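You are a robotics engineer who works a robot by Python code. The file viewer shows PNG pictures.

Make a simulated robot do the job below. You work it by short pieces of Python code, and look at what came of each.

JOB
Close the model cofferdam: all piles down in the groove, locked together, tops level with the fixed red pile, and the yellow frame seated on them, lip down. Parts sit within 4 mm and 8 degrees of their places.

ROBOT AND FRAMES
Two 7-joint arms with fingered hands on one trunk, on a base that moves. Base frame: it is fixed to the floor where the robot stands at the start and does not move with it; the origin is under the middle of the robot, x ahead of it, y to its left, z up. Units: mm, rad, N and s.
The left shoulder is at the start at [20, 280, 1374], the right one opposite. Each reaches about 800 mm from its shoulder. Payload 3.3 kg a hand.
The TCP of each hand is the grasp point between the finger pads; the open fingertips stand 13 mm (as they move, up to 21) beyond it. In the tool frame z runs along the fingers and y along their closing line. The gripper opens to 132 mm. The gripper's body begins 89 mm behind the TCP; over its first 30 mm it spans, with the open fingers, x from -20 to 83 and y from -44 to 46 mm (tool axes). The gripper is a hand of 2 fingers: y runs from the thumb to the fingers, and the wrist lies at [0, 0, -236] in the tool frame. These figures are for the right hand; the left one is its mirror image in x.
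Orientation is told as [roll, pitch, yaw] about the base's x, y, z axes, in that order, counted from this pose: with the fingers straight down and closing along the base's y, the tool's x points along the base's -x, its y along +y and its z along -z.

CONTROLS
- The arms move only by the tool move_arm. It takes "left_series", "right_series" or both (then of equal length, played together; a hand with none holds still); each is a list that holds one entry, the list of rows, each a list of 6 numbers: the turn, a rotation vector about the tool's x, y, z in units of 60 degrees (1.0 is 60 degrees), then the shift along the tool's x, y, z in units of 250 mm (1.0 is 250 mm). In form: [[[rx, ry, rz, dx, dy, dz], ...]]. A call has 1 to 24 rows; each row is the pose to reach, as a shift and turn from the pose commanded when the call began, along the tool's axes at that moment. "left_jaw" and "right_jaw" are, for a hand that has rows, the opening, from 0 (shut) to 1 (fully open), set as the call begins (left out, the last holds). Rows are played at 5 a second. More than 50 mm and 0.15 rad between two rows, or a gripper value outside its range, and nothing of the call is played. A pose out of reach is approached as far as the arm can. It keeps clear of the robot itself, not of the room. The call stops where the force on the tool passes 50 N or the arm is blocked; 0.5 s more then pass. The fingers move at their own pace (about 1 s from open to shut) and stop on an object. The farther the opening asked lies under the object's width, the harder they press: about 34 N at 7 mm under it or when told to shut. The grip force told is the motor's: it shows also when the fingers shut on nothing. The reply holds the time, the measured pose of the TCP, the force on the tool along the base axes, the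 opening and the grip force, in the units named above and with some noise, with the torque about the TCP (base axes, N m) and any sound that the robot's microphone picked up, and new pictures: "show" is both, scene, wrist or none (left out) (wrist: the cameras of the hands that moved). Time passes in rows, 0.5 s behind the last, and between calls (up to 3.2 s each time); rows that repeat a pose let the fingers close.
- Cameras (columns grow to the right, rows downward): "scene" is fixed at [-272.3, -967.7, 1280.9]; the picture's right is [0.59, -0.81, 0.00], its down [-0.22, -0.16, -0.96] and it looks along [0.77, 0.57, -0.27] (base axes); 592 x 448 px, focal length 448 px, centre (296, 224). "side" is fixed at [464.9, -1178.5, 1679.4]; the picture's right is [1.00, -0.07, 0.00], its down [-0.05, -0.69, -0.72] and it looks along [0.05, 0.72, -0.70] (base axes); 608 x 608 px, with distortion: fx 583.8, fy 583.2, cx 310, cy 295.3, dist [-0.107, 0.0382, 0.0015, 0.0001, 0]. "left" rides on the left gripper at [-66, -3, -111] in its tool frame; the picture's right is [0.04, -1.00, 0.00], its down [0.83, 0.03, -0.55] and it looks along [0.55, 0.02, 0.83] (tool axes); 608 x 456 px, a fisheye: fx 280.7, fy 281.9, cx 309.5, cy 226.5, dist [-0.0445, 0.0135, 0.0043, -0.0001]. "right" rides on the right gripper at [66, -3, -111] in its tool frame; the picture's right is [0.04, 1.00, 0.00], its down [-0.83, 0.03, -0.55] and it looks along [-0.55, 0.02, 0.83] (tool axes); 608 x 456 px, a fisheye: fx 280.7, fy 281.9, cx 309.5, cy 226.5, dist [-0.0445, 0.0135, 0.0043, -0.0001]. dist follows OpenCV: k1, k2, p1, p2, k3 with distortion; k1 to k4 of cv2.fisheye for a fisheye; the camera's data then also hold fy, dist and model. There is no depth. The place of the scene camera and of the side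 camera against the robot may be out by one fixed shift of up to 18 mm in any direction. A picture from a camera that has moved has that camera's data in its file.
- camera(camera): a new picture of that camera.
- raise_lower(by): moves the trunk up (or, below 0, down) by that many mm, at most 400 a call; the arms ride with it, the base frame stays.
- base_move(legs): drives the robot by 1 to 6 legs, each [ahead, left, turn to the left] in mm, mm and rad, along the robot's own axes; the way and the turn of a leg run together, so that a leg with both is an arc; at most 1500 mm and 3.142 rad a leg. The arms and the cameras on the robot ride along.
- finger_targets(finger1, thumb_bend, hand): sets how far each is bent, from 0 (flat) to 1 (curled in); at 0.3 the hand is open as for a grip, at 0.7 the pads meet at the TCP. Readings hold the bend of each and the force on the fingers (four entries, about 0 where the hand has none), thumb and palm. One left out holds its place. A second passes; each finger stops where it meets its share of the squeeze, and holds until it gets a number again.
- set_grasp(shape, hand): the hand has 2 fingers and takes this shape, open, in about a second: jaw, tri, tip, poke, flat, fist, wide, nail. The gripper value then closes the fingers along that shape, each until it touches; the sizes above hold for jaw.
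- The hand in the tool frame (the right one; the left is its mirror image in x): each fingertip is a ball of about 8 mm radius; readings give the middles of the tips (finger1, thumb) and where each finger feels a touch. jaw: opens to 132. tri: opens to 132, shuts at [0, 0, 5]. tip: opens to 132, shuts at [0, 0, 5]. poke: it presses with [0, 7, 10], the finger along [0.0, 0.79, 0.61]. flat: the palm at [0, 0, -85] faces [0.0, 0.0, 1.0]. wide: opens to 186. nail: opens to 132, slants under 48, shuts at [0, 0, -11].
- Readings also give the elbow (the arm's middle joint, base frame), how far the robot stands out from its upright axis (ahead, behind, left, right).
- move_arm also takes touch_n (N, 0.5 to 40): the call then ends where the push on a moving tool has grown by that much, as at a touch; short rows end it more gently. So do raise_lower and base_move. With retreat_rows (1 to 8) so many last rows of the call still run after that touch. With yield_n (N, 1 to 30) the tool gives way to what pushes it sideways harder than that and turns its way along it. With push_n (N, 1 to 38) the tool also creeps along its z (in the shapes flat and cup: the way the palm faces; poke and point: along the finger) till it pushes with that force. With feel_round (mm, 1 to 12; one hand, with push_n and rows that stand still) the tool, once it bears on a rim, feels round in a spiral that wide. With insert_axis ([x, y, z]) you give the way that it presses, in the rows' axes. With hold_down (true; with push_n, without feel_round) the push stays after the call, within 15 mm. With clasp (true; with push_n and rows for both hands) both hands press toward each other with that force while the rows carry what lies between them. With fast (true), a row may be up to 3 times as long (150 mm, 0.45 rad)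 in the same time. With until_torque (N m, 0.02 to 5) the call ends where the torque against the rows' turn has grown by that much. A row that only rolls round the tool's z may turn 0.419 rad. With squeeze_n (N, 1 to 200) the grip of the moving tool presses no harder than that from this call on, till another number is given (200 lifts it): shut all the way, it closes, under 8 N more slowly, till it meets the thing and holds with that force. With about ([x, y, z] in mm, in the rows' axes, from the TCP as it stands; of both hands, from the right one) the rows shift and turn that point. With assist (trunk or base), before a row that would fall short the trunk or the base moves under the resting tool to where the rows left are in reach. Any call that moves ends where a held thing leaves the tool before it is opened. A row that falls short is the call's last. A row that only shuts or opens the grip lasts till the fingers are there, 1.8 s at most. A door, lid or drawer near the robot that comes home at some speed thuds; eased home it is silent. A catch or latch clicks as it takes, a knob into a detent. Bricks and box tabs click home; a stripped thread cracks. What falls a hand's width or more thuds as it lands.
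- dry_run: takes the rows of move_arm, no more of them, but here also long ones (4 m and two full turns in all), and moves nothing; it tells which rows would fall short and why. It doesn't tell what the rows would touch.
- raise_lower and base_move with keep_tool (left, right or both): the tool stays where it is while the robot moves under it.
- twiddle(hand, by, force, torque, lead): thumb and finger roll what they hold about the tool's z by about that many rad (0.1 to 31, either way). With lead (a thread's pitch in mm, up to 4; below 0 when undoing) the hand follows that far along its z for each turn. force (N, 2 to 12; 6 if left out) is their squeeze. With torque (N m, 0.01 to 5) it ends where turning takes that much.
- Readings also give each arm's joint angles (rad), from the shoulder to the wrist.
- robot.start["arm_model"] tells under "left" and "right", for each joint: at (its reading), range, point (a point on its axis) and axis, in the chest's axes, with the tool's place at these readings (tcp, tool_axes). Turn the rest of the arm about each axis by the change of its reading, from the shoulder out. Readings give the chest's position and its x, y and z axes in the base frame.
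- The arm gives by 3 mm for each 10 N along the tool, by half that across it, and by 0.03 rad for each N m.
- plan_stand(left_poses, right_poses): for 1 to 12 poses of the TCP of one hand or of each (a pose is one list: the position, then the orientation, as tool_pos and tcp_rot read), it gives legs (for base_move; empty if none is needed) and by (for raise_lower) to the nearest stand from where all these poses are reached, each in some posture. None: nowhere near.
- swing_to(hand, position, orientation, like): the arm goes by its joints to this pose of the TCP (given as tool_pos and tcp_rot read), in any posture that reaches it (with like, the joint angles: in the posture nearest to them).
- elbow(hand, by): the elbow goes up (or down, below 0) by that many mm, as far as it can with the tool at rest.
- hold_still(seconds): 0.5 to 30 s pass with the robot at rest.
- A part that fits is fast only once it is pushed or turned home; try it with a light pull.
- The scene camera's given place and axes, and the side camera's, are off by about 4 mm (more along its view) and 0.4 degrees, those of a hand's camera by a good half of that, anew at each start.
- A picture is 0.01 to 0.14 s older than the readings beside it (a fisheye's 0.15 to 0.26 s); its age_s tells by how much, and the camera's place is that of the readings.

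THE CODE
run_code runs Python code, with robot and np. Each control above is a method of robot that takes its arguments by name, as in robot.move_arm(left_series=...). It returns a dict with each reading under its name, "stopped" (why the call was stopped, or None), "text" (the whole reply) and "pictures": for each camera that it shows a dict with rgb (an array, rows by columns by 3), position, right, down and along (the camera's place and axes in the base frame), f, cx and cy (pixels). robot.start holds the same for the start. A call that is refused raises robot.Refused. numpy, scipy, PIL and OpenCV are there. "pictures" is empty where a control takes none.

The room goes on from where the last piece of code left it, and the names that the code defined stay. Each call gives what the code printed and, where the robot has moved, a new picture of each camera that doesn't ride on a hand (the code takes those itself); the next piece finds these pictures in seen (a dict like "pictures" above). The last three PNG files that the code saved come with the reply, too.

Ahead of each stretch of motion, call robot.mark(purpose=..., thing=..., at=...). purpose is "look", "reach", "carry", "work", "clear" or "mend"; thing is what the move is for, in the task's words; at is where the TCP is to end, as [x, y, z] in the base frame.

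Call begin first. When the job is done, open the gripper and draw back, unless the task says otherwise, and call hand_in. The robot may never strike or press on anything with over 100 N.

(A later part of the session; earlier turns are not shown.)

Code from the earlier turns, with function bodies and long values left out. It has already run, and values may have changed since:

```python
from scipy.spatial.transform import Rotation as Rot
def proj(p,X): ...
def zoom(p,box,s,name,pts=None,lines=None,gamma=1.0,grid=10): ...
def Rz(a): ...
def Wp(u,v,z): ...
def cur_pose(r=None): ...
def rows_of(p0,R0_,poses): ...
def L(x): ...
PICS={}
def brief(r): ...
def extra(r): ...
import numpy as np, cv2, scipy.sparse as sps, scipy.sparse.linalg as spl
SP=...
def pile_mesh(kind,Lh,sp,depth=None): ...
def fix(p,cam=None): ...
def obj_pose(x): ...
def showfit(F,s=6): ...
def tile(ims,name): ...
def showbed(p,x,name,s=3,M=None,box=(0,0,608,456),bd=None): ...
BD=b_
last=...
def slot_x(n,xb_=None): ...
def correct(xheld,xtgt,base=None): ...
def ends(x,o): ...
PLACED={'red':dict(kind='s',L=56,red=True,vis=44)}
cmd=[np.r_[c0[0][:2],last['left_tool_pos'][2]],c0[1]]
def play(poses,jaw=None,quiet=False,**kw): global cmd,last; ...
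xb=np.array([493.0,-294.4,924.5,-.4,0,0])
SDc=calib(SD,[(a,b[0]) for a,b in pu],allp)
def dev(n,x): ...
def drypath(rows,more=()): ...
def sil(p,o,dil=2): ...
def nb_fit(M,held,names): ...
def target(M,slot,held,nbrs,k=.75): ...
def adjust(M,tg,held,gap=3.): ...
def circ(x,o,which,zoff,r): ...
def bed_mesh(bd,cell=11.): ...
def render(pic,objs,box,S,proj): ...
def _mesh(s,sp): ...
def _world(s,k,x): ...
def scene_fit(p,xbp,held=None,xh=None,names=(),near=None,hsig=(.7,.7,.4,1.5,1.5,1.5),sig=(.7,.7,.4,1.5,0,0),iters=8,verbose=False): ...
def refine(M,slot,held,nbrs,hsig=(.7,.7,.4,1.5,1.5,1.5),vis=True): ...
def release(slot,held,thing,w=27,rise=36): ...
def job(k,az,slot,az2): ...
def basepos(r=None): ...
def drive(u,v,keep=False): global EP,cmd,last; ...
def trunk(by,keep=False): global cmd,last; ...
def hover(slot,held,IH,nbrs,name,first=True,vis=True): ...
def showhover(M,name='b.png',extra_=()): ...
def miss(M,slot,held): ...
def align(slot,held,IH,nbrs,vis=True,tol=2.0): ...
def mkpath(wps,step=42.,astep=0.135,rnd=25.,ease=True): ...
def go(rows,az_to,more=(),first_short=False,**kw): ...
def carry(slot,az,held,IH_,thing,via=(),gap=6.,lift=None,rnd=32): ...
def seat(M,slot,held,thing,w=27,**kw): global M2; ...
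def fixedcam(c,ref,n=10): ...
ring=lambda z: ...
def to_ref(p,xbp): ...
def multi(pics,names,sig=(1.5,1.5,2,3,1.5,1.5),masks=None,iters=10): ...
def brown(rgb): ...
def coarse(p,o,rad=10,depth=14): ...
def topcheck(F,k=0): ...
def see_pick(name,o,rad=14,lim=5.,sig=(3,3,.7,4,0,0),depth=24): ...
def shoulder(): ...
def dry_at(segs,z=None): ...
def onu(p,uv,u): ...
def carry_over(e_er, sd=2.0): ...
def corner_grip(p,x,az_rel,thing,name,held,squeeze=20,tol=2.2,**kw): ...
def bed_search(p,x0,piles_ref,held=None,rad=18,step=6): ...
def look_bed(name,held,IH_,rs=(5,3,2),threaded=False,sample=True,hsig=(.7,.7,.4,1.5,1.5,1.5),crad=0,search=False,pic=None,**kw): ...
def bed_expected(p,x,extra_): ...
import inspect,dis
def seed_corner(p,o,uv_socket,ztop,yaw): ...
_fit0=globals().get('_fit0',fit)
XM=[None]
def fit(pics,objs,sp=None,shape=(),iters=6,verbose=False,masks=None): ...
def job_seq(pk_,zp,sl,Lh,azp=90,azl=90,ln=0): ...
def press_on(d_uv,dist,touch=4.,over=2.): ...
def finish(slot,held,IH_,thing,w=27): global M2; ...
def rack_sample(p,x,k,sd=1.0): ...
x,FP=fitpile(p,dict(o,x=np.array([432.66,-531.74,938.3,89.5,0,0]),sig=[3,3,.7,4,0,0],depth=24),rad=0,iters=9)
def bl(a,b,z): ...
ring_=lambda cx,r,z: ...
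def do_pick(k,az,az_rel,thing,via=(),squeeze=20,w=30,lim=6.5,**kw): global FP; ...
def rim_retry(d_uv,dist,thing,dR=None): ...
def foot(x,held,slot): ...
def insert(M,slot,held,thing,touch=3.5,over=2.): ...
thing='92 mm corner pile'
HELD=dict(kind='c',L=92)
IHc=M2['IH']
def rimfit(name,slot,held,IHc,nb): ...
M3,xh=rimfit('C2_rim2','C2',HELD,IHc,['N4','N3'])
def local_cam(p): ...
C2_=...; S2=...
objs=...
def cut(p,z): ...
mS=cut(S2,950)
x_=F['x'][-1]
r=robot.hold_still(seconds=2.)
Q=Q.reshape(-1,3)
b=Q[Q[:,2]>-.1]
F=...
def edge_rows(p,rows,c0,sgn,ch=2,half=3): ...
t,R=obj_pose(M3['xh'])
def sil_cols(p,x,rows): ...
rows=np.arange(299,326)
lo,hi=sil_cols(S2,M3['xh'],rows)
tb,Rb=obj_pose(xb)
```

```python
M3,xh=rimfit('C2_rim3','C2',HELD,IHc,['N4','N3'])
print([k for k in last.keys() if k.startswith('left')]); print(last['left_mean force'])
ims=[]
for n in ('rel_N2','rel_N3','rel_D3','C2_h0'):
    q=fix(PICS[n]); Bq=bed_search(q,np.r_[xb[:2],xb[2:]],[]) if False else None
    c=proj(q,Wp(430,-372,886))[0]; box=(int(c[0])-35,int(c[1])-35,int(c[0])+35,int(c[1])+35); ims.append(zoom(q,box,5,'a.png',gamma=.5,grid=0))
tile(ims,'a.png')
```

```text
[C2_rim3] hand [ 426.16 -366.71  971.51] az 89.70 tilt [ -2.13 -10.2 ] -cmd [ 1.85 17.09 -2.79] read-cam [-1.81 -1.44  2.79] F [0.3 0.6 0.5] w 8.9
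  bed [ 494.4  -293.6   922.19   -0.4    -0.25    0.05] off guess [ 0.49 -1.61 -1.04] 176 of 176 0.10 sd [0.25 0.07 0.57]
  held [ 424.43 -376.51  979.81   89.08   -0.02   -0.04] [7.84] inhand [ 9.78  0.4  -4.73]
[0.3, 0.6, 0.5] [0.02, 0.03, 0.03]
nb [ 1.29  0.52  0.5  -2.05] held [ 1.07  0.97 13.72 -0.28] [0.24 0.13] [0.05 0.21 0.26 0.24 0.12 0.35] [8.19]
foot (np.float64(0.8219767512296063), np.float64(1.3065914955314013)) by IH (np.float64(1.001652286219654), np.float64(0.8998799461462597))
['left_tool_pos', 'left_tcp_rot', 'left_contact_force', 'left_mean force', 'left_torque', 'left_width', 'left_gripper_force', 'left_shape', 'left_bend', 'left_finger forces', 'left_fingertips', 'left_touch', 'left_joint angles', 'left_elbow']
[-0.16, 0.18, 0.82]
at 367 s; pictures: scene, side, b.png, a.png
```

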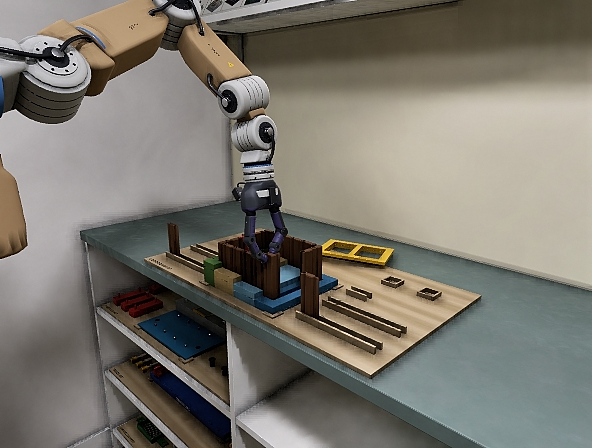

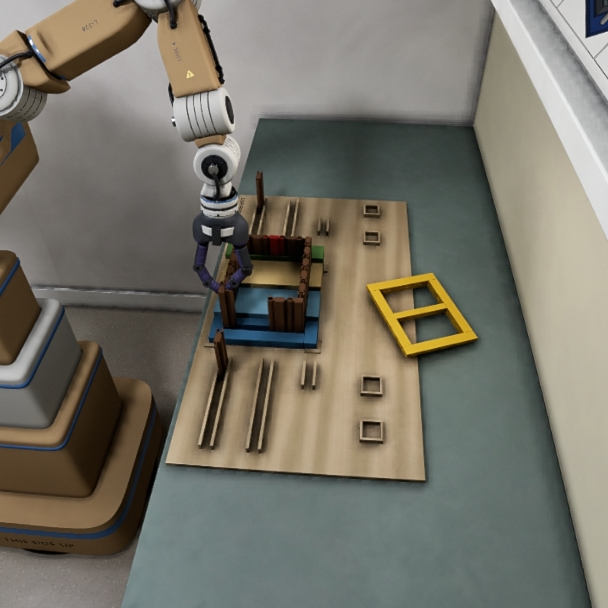

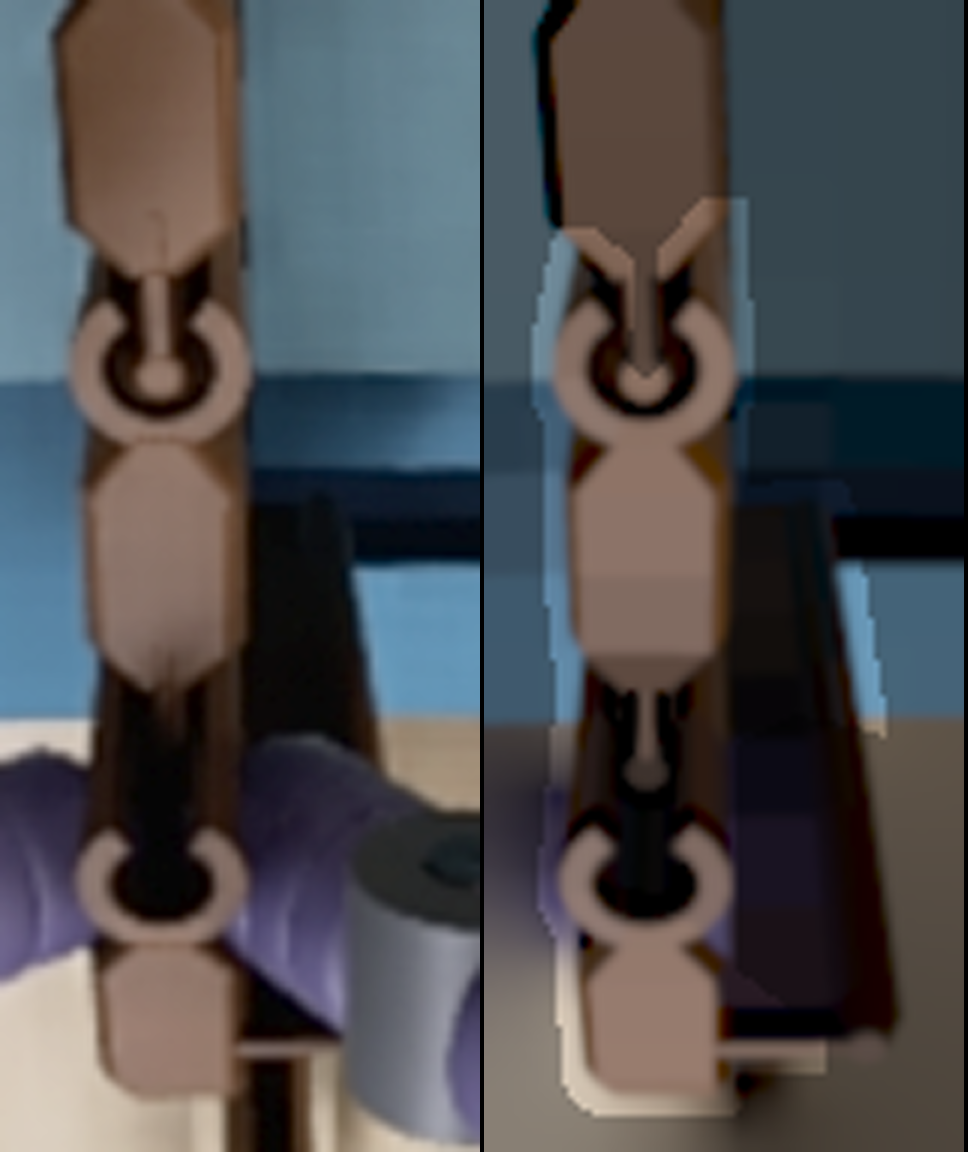

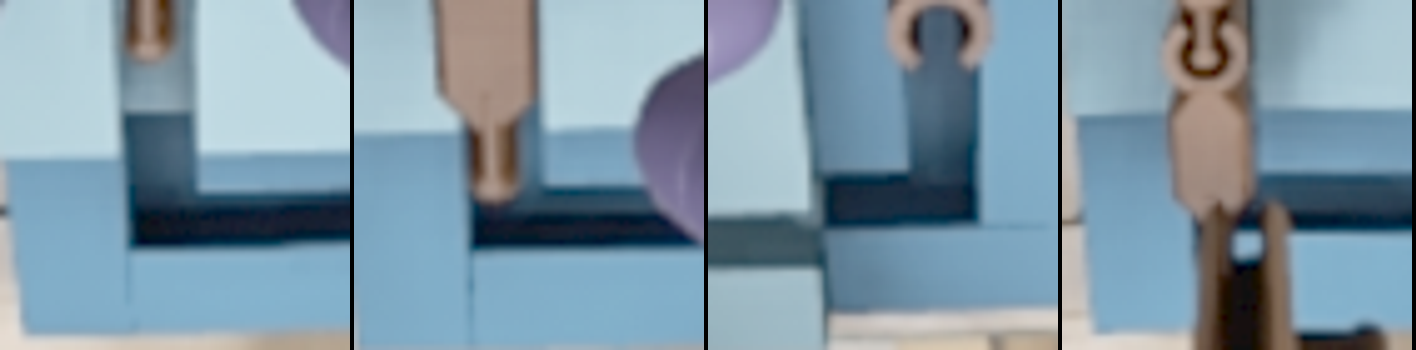

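```python
def slide_in(top_uv,foot_uv,Lh,thing,n=12,push=1.0):
    global cmd,last
    robot.mark(purpose='mend',thing=thing,at=L(cmd[0]-[0,0,13]))
    c0,R0_=cmd[0].copy(),cmd[1].copy(); z0=cur_pose()[0][2]; t=Wp(*top_uv,0); f=Wp(*foot_uv,0)-t; rv=np.cross([0,0,-1.],f)/(Lh-7)
    poses=[(c0+t*min(1,2*(i+1)/n),Rot.from_rotvec(rv*max(0,(i+1)/n*1.5-.5)).as_matrix()@R0_) for i in range(n)]
    r=robot.move_arm(left_series=[rows_of(c0,R0_,poses)],push_n=push,insert_axis=[float(a) for a in R0_.T@[0,0,-1.]]); last=r
    dz=cur_pose()[0][2]-z0; cmd=[poses[-1][0]+[0,0,dz],poses[-1][1]]; print('dz',dz,brief(r),extra(r)); return dz
dz=slide_in((1.0,0),(2.2,0),92,thing)
M3,xh=rimfit('C2_rim4','C2',HELD,IHc,['N4','N3']); print(last['left_mean force'])
```

```text
dz -0.599999999999909 t=369.2 uvz=[ 424.5  -367.82  973.7 ] az=89.50 tilt=[-1.41 -9.96] F=[ 0.   0.1 -0.2] w=8.9 g=20.0 q=[ 0.62  2.19 -1.48  2.   -0.52  0.22 -0.06] stop=None ["left joints allow a turn about the tool's z of: [3.142, -3.142]"]
[C2_rim4] hand [ 425.72 -367.95  972.06] az 89.64 tilt [ -1.49 -10.08] -cmd [ 0.41 15.85 -1.64] read-cam [-1.2   0.03  1.74] F [-0.2  0.   0. ] w 8.9
  bed [ 492.88 -294.89  922.67   -0.35   -0.34    0.03] off guess [ 0.41 -1.66 -1.72] 174 of 175 0.09 sd [0.24 0.07 0.56]
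  held [ 425.39 -376.46  979.79   89.33   -0.64   -0.26] [7.3] inhand [ 9.72  0.41 -4.77]
[-0.2, 0.0, 0.0] [0.0, -0.01, -0.01]
nb [ 1.21 -0.11  0.45  0.03] held [ 1.15  0.05 13.67 -0.24] [-0.69 -0.29] [0.05 0.21 0.25 0.23 0.12 0.36] [8.08]
foot (np.float64(1.5736469638308432), np.float64(-1.1007062384013564)) by IH (np.float64(1.4501614690785065), np.float64(-1.0148005042511916))
[-0.45, 0.04, -0.52]
at 370 s; pictures: scene, side, b.png
```

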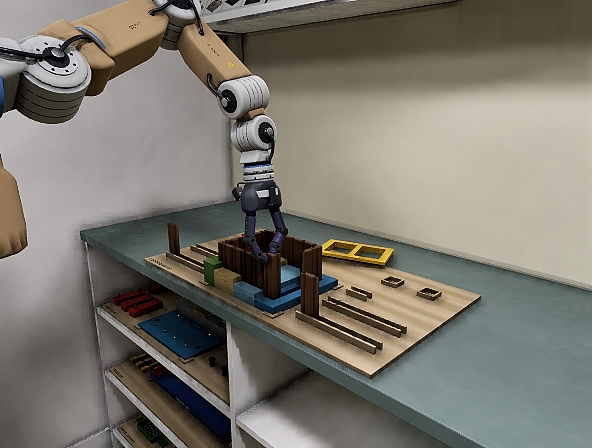

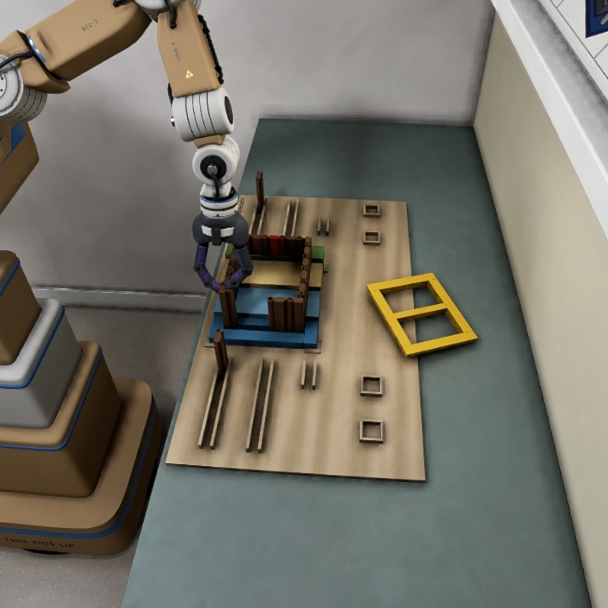

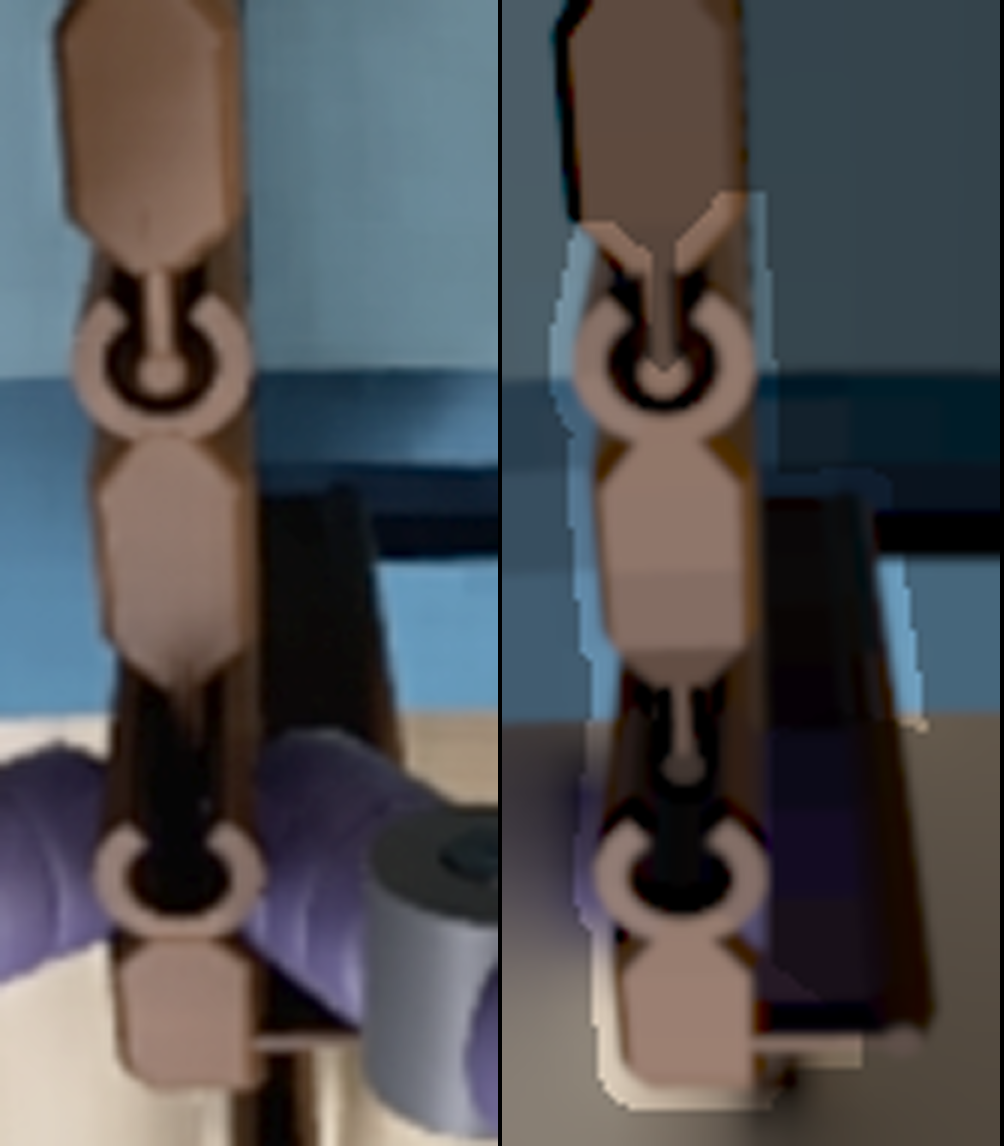

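```python
robot.mark(purpose='carry',thing=thing,at=L(cmd[0]-[0,0,13.6]))
R1=Rot.from_rotvec(np.cross([0,0,-1.],Wp(-.45,-.3,0))/85).as_matrix()@cmd[1]; c=cmd[0]+Wp(0,-.2,0)
r=play([(c-[0,0,d],R1) for d in (0,.5,1.2,2.2,4,7,10.5,12.6,13.8,14.8,15.6)],touch_n=4.,quiet=True); print('went',c[2]-cmd[0][2],r['left_contact_force'],(r['stopped'] or 'no touch')[:20])
MR=finish('C2',HELD,IHc,thing)
```

```text
t=372.7 uvz=[ 425.33 -368.61  959.5 ] az=89.50 tilt=[-1.41 -9.96] F=[0.3 1.1 1.1] w=9.2 g=19.8 q=[ 0.62  2.15 -1.51  1.98 -0.5   0.2  -0.07] stop=stopped in row 11 (left hand): the force on the tool changed by as much as was asked 
went 14.200000000000045 [0.3, 1.1, 1.1] stopped in row 11 (l
[in_C2] hand [ 426.83 -368.13  957.1 ] az 89.70 tilt [ -1.54 -10.1 ] -cmd [ 1.52 15.86 -2.4 ] read-cam [-1.51 -0.48  2.4 ] F [0.3 1.1 1.1] w 9.2
  bed [ 493.63 -294.46  921.6    -0.27   -0.26    0.09] off guess [ 0.05 -1.29 -2.02] 171 of 169 0.10 sd [0.25 0.07 0.51]
  held [ 425.53 -376.92  966.15   89.37   -0.64   -0.16] [5.06] inhand [ 9.83  0.5  -4.96]
  seated dev [ 0.61 -0.09 -0.05 -0.23]
[rel_C2] hand [ 426.69 -367.67  993.82] az 89.60 tilt [ -1.51 -10.18] -cmd [ 1.38 16.33 -1.68] read-cam [-0.53  0.29  0.78] F [ 0.2 -0.3 -0.2] w 28.1
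  bed [ 493.96 -294.3   922.9    -0.44   -0.32    0.15] off guess [ 0.51 -1.5  -1.43] 176 of 178 0.08 sd [0.26 0.09 0.67]
  placed C2 along,across,up,yaw [ 2.3  -0.8   0.65  0.25] [5.27]
at 375 s; pictures: scene, side, a.png
```

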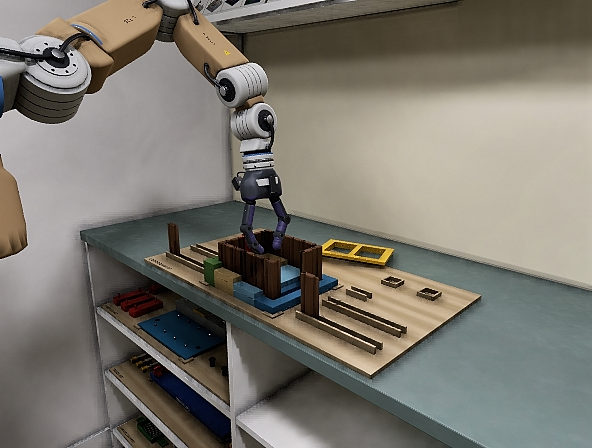

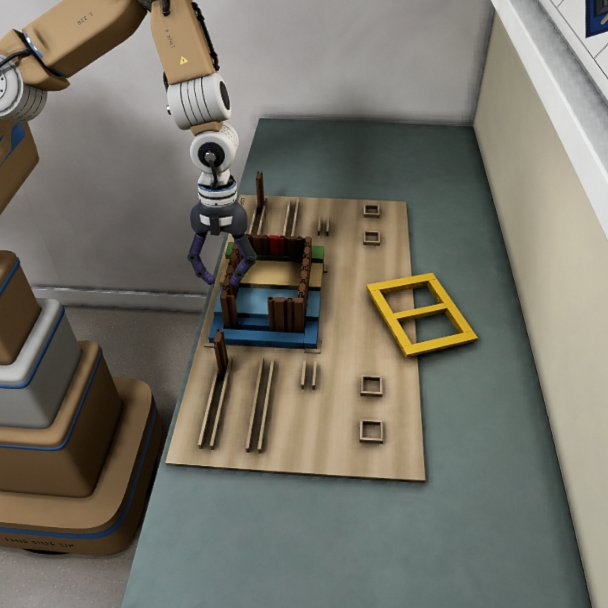

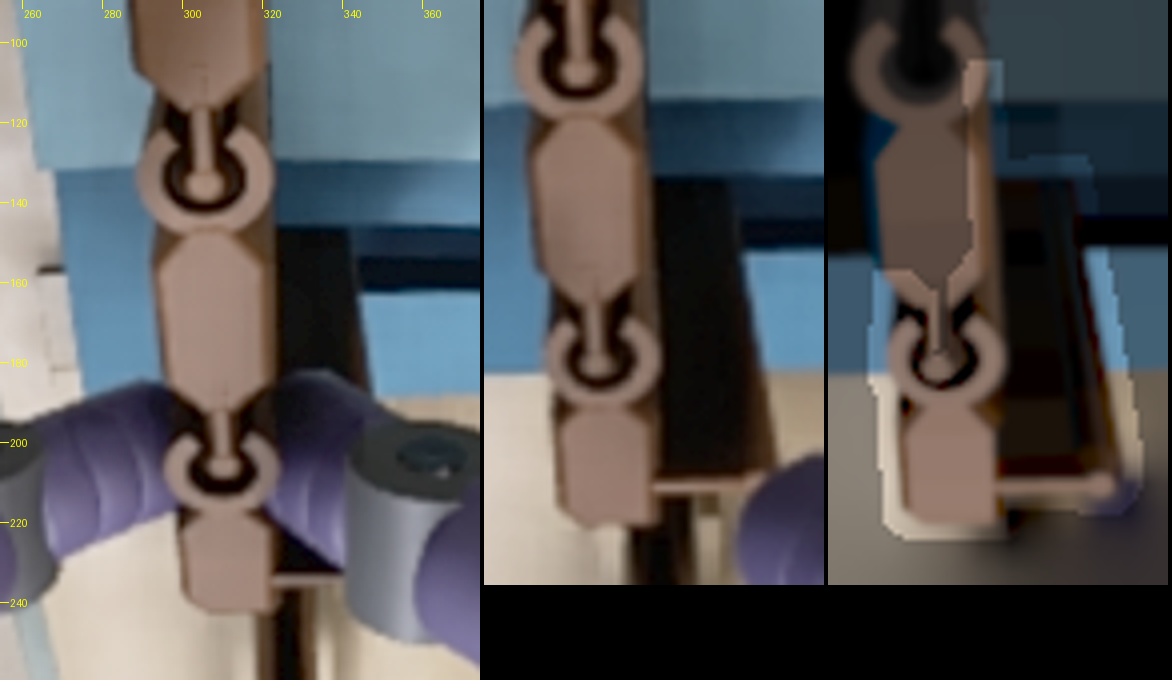

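```python
XM[0]=None
Mq=look_bed('after_C2',None,None)
pr=to_ref(Mq['p'],Mq['xbp'])
S=fixedcam('side',SDc,n=16)
out,F=multi([pr],['N3','N4','C2','D3','C3','F4'],sig=(1.5,1.5,1.,3,1,1))
tile(showfit(F,3),'a.png'); zoom(Mq['p'],(0,0,608,456),2,'b.png',gamma=.7,grid=0)
```

```text
[after_C2] hand [ 426.64 -367.67  993.72] az 89.59 tilt [ -1.53 -10.18] -cmd [ 1.33 16.33 -1.78] read-cam [-0.49  0.29  0.68] F [-0.4  0.3  0.2] w 28.1
  bed [ 493.73 -294.4   922.96   -0.44   -0.38    0.06] off guess [ 0.33 -1.61 -1.27] 175 of 177 0.09 sd [0.26 0.09 0.67]
F4 [ 0.21  0.17  0.52 -1.43] tilt [0.44 1.03] sd [0.35 0.18 0.37 0.54 0.54 0.49]
C3 [ 1.76 -0.66  1.07 -0.51] tilt [-0.25  0.63] sd [0.29 0.23 0.3  0.42 0.44 0.48]
D3 [ 0.91  0.68 -0.07  0.29] tilt [0.48 0.53] sd [0.22 0.25 0.34 0.32 0.4  0.28]
N3 [ 0.51 -0.06  0.5   0.11] tilt [ 0.19 -0.21] sd [0.06 0.14 0.53 0.24 0.47 0.66]
N4 [ 0.97 -0.19 -0.34  0.54] tilt [ 0.07 -0.05] sd [0.06 0.24 0.57 0.21 0.5  0.62]
C2 [ 1.83 -0.82  0.03  0.08] tilt [-0.37 -0.24] sd [0.05 0.23 0.36 0.26 0.18 0.53]
at 375 s; pictures: scene, side, a.png, b.png
```

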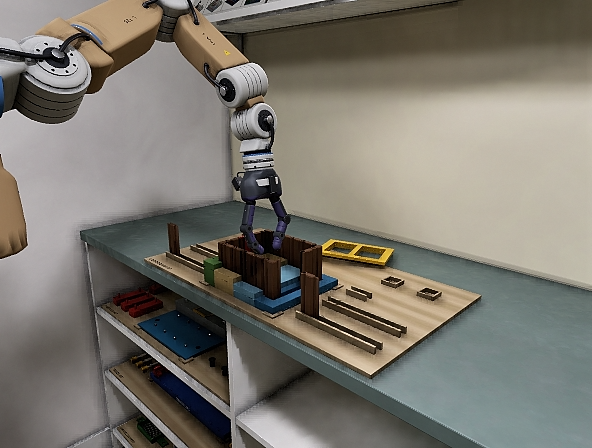

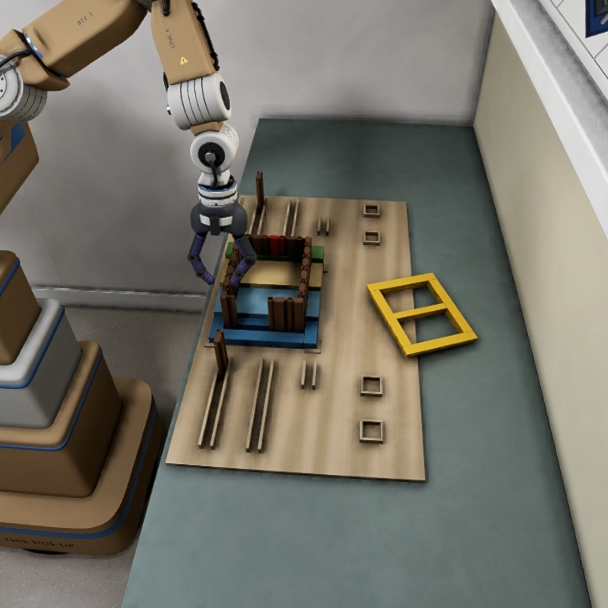

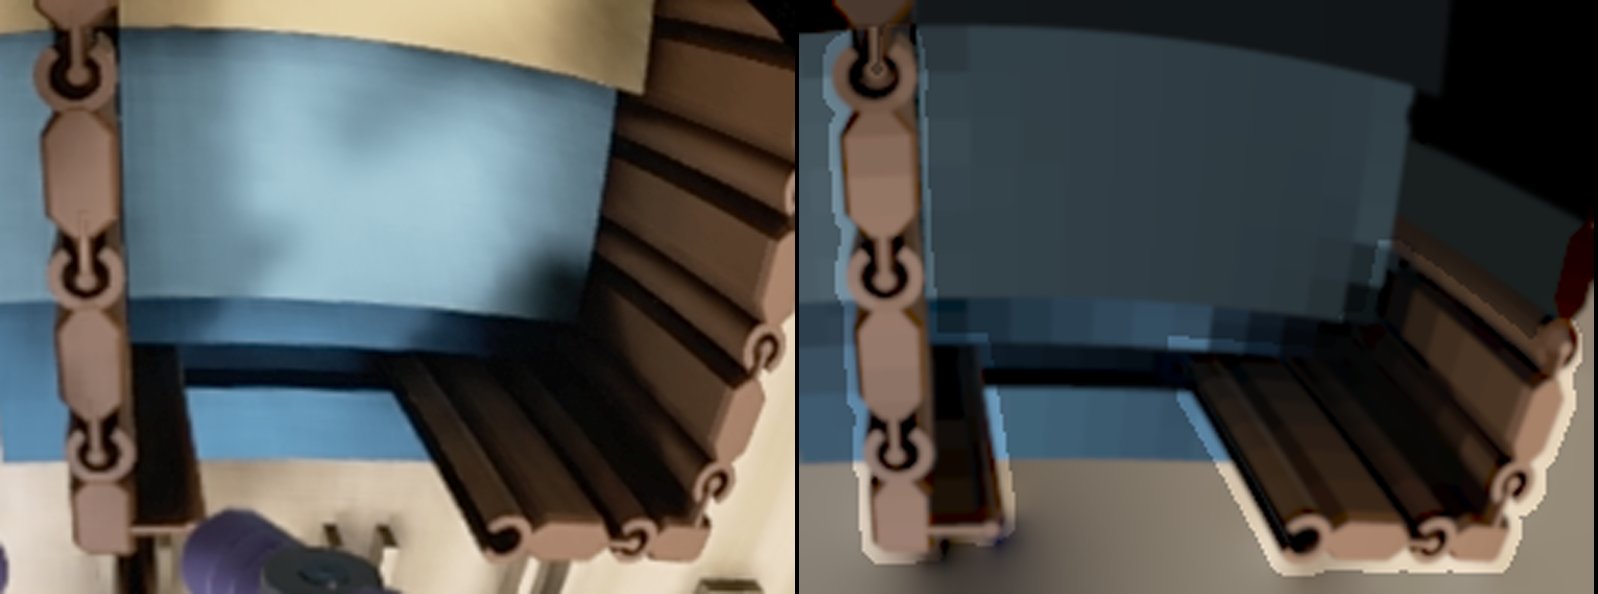

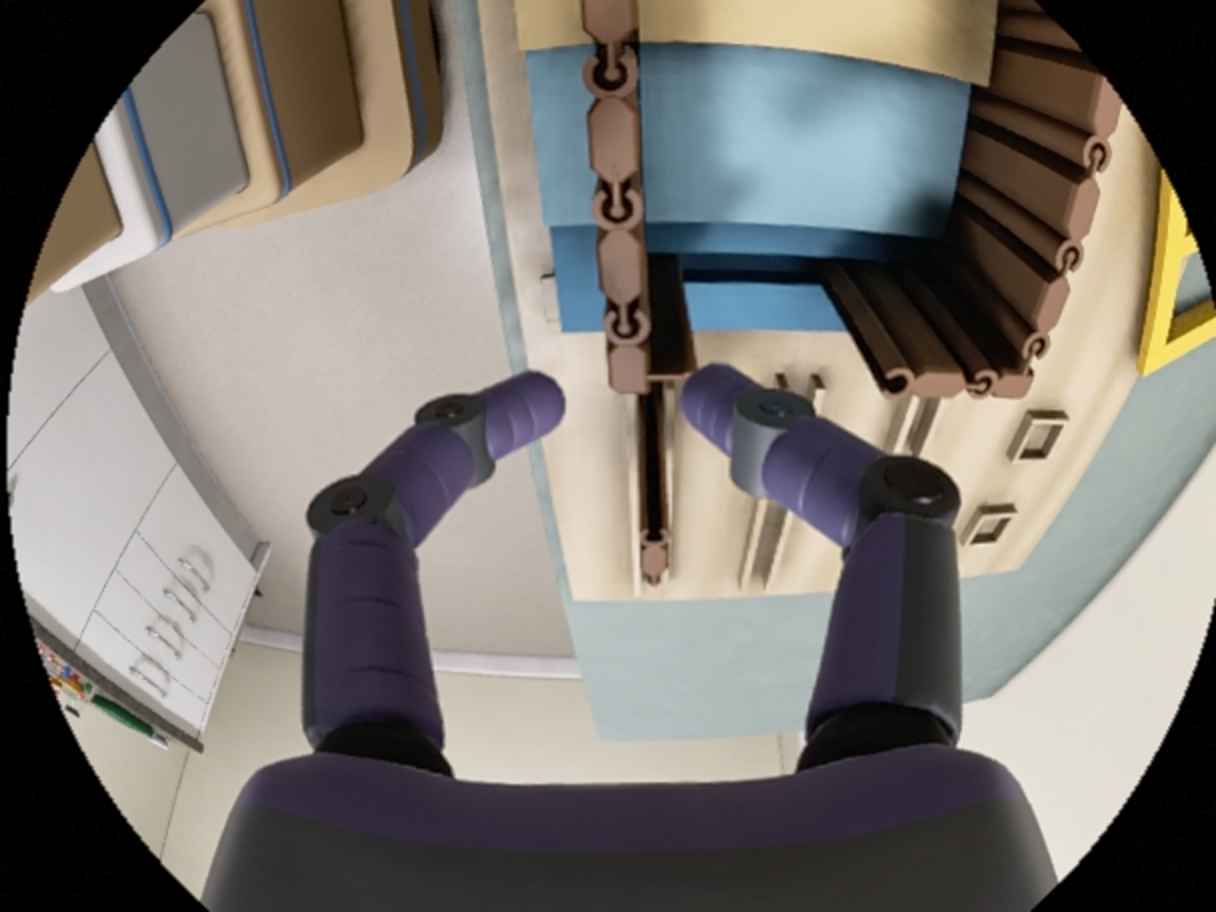

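```python
for n in ('C2','N4','N3'): PLACED[n]['x']=out[n]*[1,1,1,1,0,0]
AIM=[-.35]
def target(M,slot,held,nbrs,k=.8):
    s=slot_x(slot); E=ends(s,held); d=[]
    for n,side in nbrs:
        N=ends(M.get('nb',{}).get(n,PLACED[n]['x']),PLACED[n]); d.append((N['st']-E['bt']) if side=='b' else (N['bt']-E['st']))
    if len(d)==2:
        a=np.radians(s[3]); ey=np.array([-np.sin(a),np.cos(a)]); ds_=[x[:2] for x,(n,sd) in zip(d,nbrs) if sd=='s'][0]; db=[x[:2] for x,(n,sd) in zip(d,nbrs) if sd=='b'][0]
        s[3]+=.8*np.degrees((ds_-db)@ey/SP['p'])
    d=np.mean(d,0)[:2]; d=d*(k if len(nbrs)==1 else 1.); s[:2]+=np.clip(d,-1.7,1.7); return s
def insert(M,slot,held,thing,touch=3.5,over=2.):
    tg=M['tg']; gap=M['xh'][2]-tg[2]-held['L']; c=correct(M['xh'],tg+[0,0,held['L']+gap,0,0,0]); tot=held['L']+gap
    s=slot_x(slot); a=np.radians(s[3]); ex=np.array([np.cos(a),np.sin(a)]); ey=np.array([-ex[1],ex[0]]); d=(tg-s)[:2]
    back=-ey*(d@ey-AIM[0]); dyaw=np.radians(s[3]-tg[3])               # to the groove's middle before the foot enters it
    ds=[0.3,gap*.35,gap*.7,gap+1,gap+4,gap+9]; n=int(np.ceil((tot-21-ds[-1])/10)); ds+=list(np.linspace(ds[-1],tot-21,n+1)[1:])+[tot-18.5]
    f=lambda d:np.clip((d-gap-10)/45,0,1)
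    rows=[(c[0]-[0,0,d]+Wp(*back,0)*f(d),Rz(dyaw*f(d))@c[1]) for d in ds]; t=drypath(rows,[(c[0]-[0,0,tot+2],c[1])])
    if not t.startswith('every'): raise RuntimeError(t)
    robot.mark(purpose='carry',thing=thing,at=L(c[0]-[0,0,tot]))
    r=play(rows,touch_n=touch,quiet=True)
    if r['stopped']:
        print('  went %.1f of %.1f'%(c[0][2]-cmd[0][2],tot),r['left_contact_force']); return look_bed('in_'+slot,held,M['IH'],threaded=True)
    Mm=look_bed('mouth_'+slot,held,M['IH'],threaded=True); al,ac,ex,ey=foot(Mm['xh'],held,slot); h=dev(slot,Mm['xh'])[2]
    sh=np.clip(-ey*(ac-AIM[0]),-1.5,1.5); print('  foot along %.2f across %.2f, %.1f to go, shift'%(al,ac,h),sh,last['left_mean force'])
    c0=cmd[0]+Wp(*sh,0); r=play([(c0-[0,0,h-k],cmd[1]) for k in (h-.7,h-2,(h+12)/2,14.3,12.5,9.5,5.5,2.5,1,-.3,-1.2,-over)],touch_n=touch,quiet=True)
    print('  went %.1f of %.1f'%(c0[2]-cmd[0][2],h),r['left_contact_force'],(r['stopped'] or 'no touch')[:20])
    M2=look_bed('in_'+slot,held,M['IH'],threaded=True,settle=0); print('  seated dev',dev(slot,M2['xh'])); return M2
thing='92 mm pile'
HELD,IH=do_pick('h',90,0,thing)
carry('D1',180,HELD,IH,thing,rnd=28)
NB=[('C2','s')]
M=align('D1',HELD,IH,NB,tol=1.3); showhover(M,extra_=showfit(FP,4)); print(brief(last)); showbed(M['p'],M['xbp'],'a.png',2,M['B']['M'],box=(150,0,608,260))
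```

```text
t=376.6 uvz=[ 437.31 -472.17  982.8 ] az=89.95 tilt=[-0.29  0.11] F=[-0.9  0.7 -0.1] w=30.7 g=0.0 q=[ 0.13  1.86 -0.56  1.68 -1.11  0.25  0.05] stop=None 
[h_hover] hand [ 436.46 -472.37  983.72] az 89.96 tilt [-0.38 -0.18] -cmd [ 3.49 15.43 -0.47] read-cam [ 0.43 -0.36 -0.72] F [0.9 0.2 1.1] w 30.7
  pile [ 433.46 -470.99  965.21   89.84    0.      0.  ] vs expected [-1.76 -1.5   0.49  0.24] [11.42] [0.03 0.17 0.36 0.16] hue 1.32
t=380.1 uvz=[ 432.5  -473.78  957.5 ] az=89.84 tilt=[0.46 0.11] F=[-0.2  0.4  0.2] w=9.3 g=19.8 q=[ 0.09  1.8  -0.56  1.67 -1.08  0.18  0.06] stop=None 
  tips [[-0.4, 10.7, 4.2], [0.3, -11.4, 4.4]]
t=383.5 uvz=[ 458.34 -378.75 1058.1 ] az=179.79 tilt=[-0.63  0.17] F=[ 0.3  0.6 -0.5] w=9.2 g=20.1 q=[ 0.61  2.15 -0.99  1.79 -1.18  0.4   1.43] stop=None 
[D1_h0] hand [ 458.94 -377.21 1057.85] az 179.88 tilt [-0.39  0.16] -cmd [ 1.52 17.83 -1.26] read-cam [-0.67 -1.75  0.35] F [1.2 0.1 0.4] w 9.2
  bed [ 489.5  -297.71  926.27   -0.35   -0.21    0.16] off guess [-0.69 -2.62  1.09] 194 of 193 0.17 sd [0.15 0.19 0.45]
  held [ 460.06 -374.85 1061.23  179.65   -0.76   -0.63] [8.1] inhand [-1.95  0.47 -5.52]
  refined: held-target [ 0.73  1.43  3.23  0.08 -0.82 -0.62] joints [array([-0.32,  2.35,  3.36])] nb {'C2': array([ 1.97, -0.52,  0.06, -0.41])} [7.24]
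[D1_h1] hand [ 458.16 -379.65 1059.69] az 179.85 tilt [ 0.57 -0.77] -cmd [ 1.47 16.85 -0.45] read-cam [-0.07 -0.85  0.61] F [ 0.   0.7 -0.3] w 9.2
  bed [ 488.75 -298.39  927.9    -0.28   -0.09   -0.1 ] off guess [-1.15 -0.35  0.62] 193 of 193 0.13 sd [0.15 0.17 0.43]
  held [ 460.38 -376.18 1061.91  179.68    0.18   -0.19] [10.6] inhand [-2.05  0.46 -5.7 ]
  refined: held-target [ 0.87 -0.12  3.94  0.03  0.34  0.3 ] joints [array([ 1.21, -1.22,  3.83])] nb {'C2': array([ 2.23, -0.83,  0.02,  0.08])} [5.31]
[D1_h2] hand [ 457.3  -379.23 1058.24] az 179.81 tilt [ 0.1  -0.38] -cmd [ 1.51 17.14 -1.87] read-cam [-0.31 -1.44  0.46] F [ 0.6 -0.6 -0.6] w 9.2
  bed [ 488.98 -297.8   926.3    -0.39   -0.12   -0.1 ] off guess [-0.38  0.06  0.09] 192 of 191 0.15 sd [0.16 0.18 0.44]
  held [ 459.42 -376.52 1062.13  179.73   -0.25   -0.65] [9.43] inhand [-2.11  0.45 -5.81]
  refined: held-target [-0.21 -0.45  4.08  0.08 -0.1  -0.15] joints [array([-0.63, -0.73,  4.1 ])] nb {'C2': array([ 2.23, -1.04,  0.01, -0.42])} [5.49]
  miss 0.55
t=386.0 uvz=[ 457.   -380.66 1058.7 ] az=179.68 tilt=[-0.12 -0.29] F=[ 0.6 -0.6 -0.6] w=9.2 g=20.1 q=[ 0.62  2.16 -0.99  1.81 -1.18  0.39  1.44] stop=None
at 386 s; pictures: scene, side, b.png, a.png
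```

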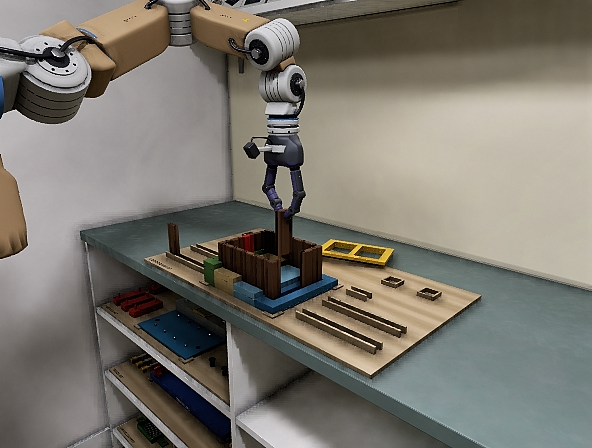

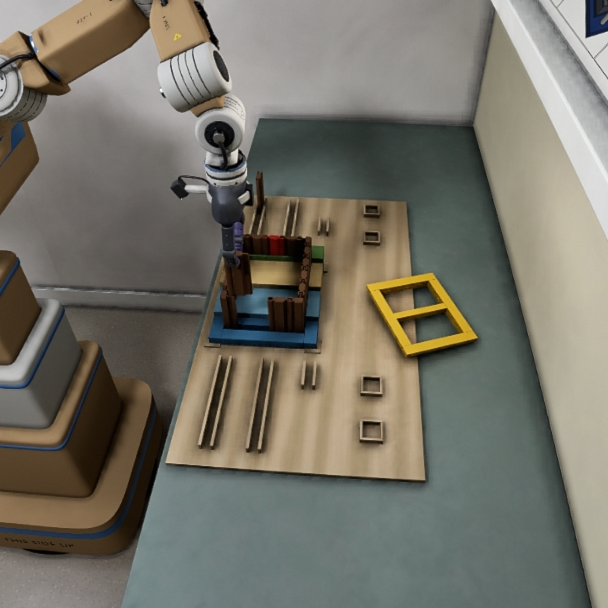

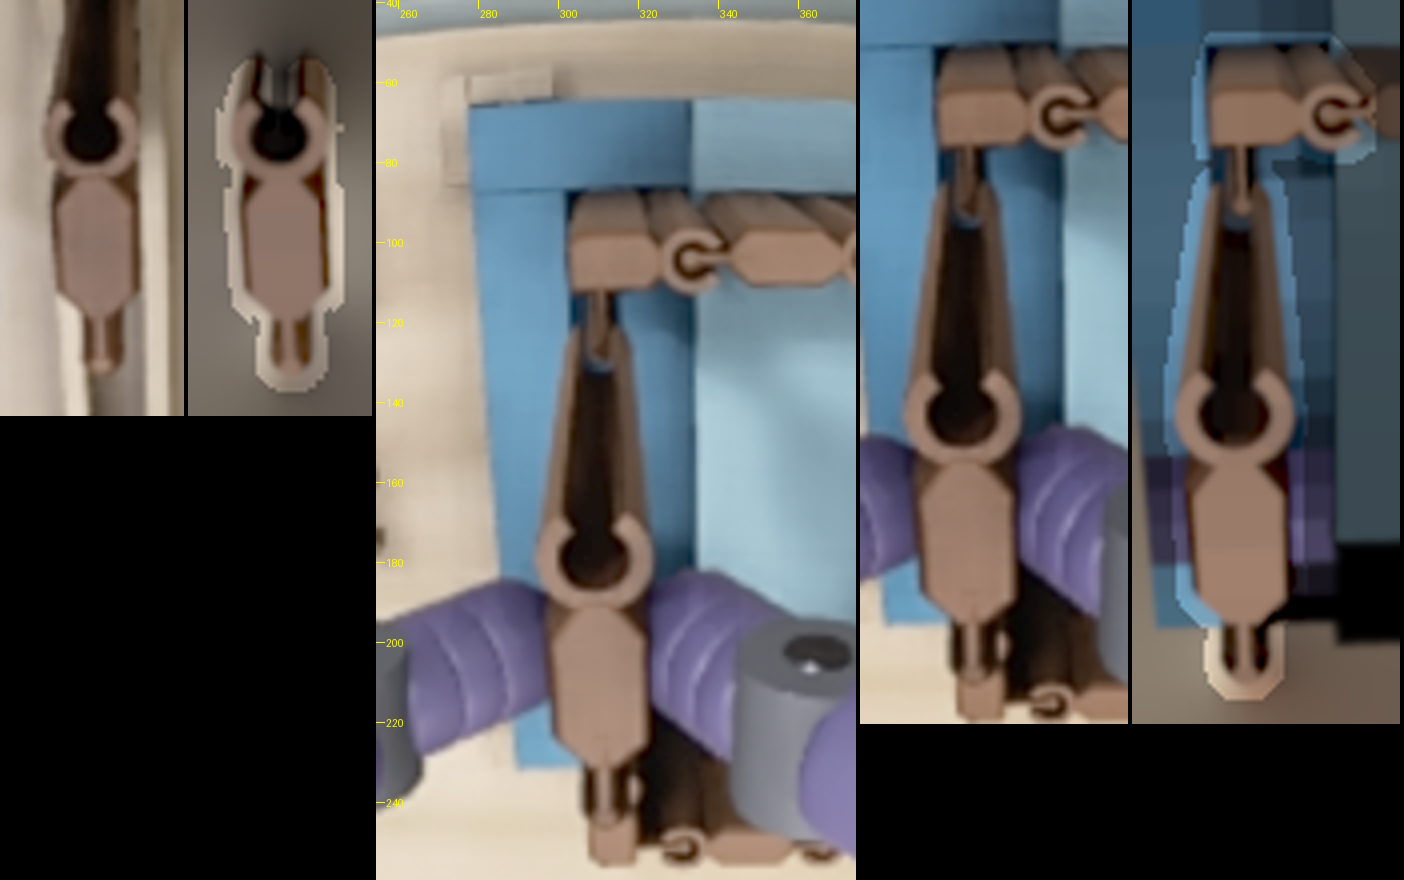

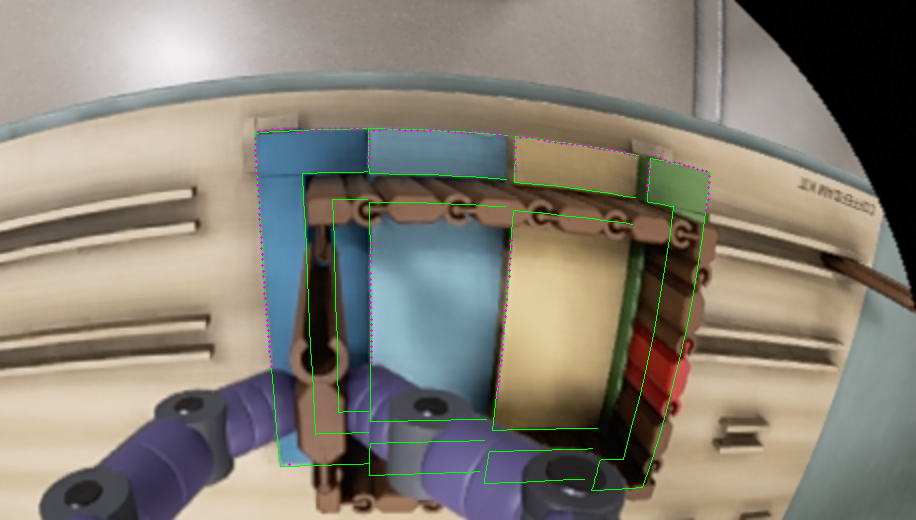

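```python
src=inspect.getsource(insert).replace("back=-ey*(d@ey-AIM[0])","back=-ey*(d@ey-AIM1[0])"); AIM1=[.35]
exec(src); INS_SRC=src
MR=seat(M,'D1',HELD,thing)
```

```text
[mouth_D1] hand [ 456.77 -380.79  981.8 ] az 179.77 tilt [ 0.24 -0.43] -cmd [ 0.8  17.16 -0.76] read-cam [ 0.63 -1.23 -0.3 ] F [-0.4  0.3 -1.1] w 9.2
  bed [ 489.35 -298.64  925.81   -0.41   -0.06   -0.03] off guess [ 0.75 -0.91 -1.25] 173 of 176 0.17 sd [0.1  0.16 0.25]
  held [ 458.47 -377.05  985.86  179.65    0.01    0.06] [3.32] inhand [-1.97  0.47 -5.44]
  foot along 0.37 across -0.69, 19.7 to go, shift [-0.   -0.34] [0.31, 0.07, -0.45]
  went 21.7 of 19.7 [-1.2, -0.5, 1.0] no touch
[in_D1] hand [ 456.86 -379.73  960.03] az 179.87 tilt [ 0.19 -0.32] -cmd [ 0.89 18.55 -0.87] read-cam [ 0.19 -2.64  0.67] F [-1.2 -0.5  1. ] w 9.2
  bed [ 488.89 -297.69  924.71   -0.36    0.05   -0.01] off guess [ 0.15 -1.41 -2.11] 164 of 168 0.18 sd [0.09 0.17 0.26]
  held [ 459.05 -376.81  965.15  179.76    0.01    0.02] [3.33] inhand [-1.85  0.46 -5.26]
  seated dev [-0.12 -0.95 -1.05  0.16]
[rel_D1] hand [ 457.17 -381.02  996.41] az 179.81 tilt [ 0.16 -0.41] -cmd [ 1.2  17.26 -0.5 ] read-cam [-0.36  0.94  0.69] F [ 0.5 -0.2  0.5] w 27.1
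  bed [ 488.79 -298.38  931.03   -0.44   -0.05    0.24] off guess [-0.18 -0.72  3.63] 186 of 189 0.18 sd [0.11 0.16 0.3 ]
  placed D1 along,across,up,yaw [ 0.13 -0.67 -0.91  0.22] [4.29]
at 395 s; pictures: scene, side, a.png
```

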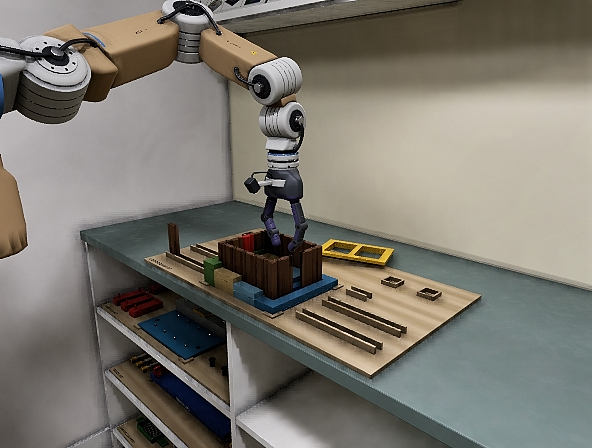

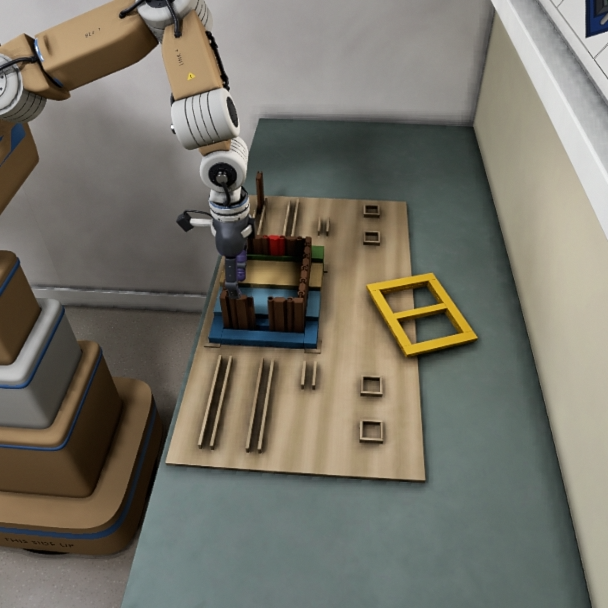

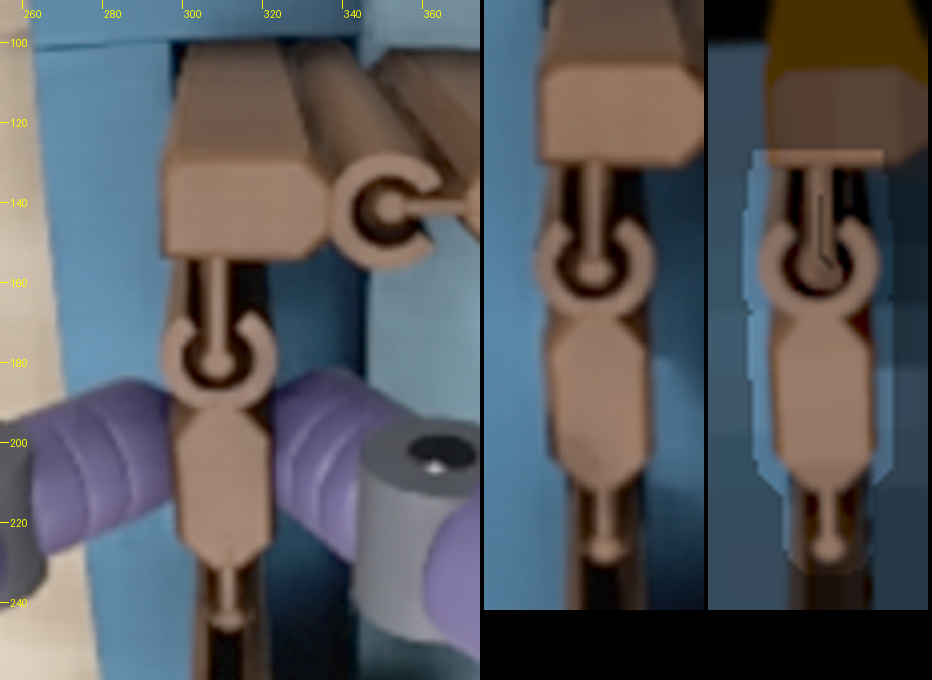

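```python
Mq=look_bed('after_D1',None,None)
pr=to_ref(Mq['p'],Mq['xbp'])
out,F=multi([pr],['N4','C2','D1','D3','C3'],sig=(1.5,1.5,.5,3,.7,.7))
tile(showfit(F,4),'a.png')
for n in out: print(n,{k:v for k,v in ends(out[n],PLACED[n]).items() if k in('bt','st')})
print(ends(slot_x('D2'),HELD)); print(ends(PLACED['D3']['x'],HELD))
```

```text
[after_D1] hand [ 456.84 -380.27  994.68] az 179.82 tilt [ 0.15 -0.36] -cmd [ 0.87 18.02 -2.22] read-cam [-0.02 -1.23  0.92] F [-0.3 -0.1  0.6] w 27.1
  bed [ 489.23 -298.34  924.11   -0.34    0.09    0.02] off guess [ 0.59 -1.44 -1.57] 187 of 192 0.20 sd [0.11 0.16 0.31]
Traceback (most recent call last):
  File "code130", line 1, in <module>
    Mq=look_bed('after_D1',None,None)
  File "code76", line 27, in look_bed
    if B_['n']<.72*nall or B_['mad']>.2: showbed(p,B_['x'],'c.png',2,B_['M']); raise RuntimeError('doubtful bed fit')
                                                                               ^^^^^^^^^^^^^^^^^^^^^^^^^^^^^^^^^^^^^^
RuntimeError: doubtful bed fit
at 396 s; pictures: scene, side, c.png
```

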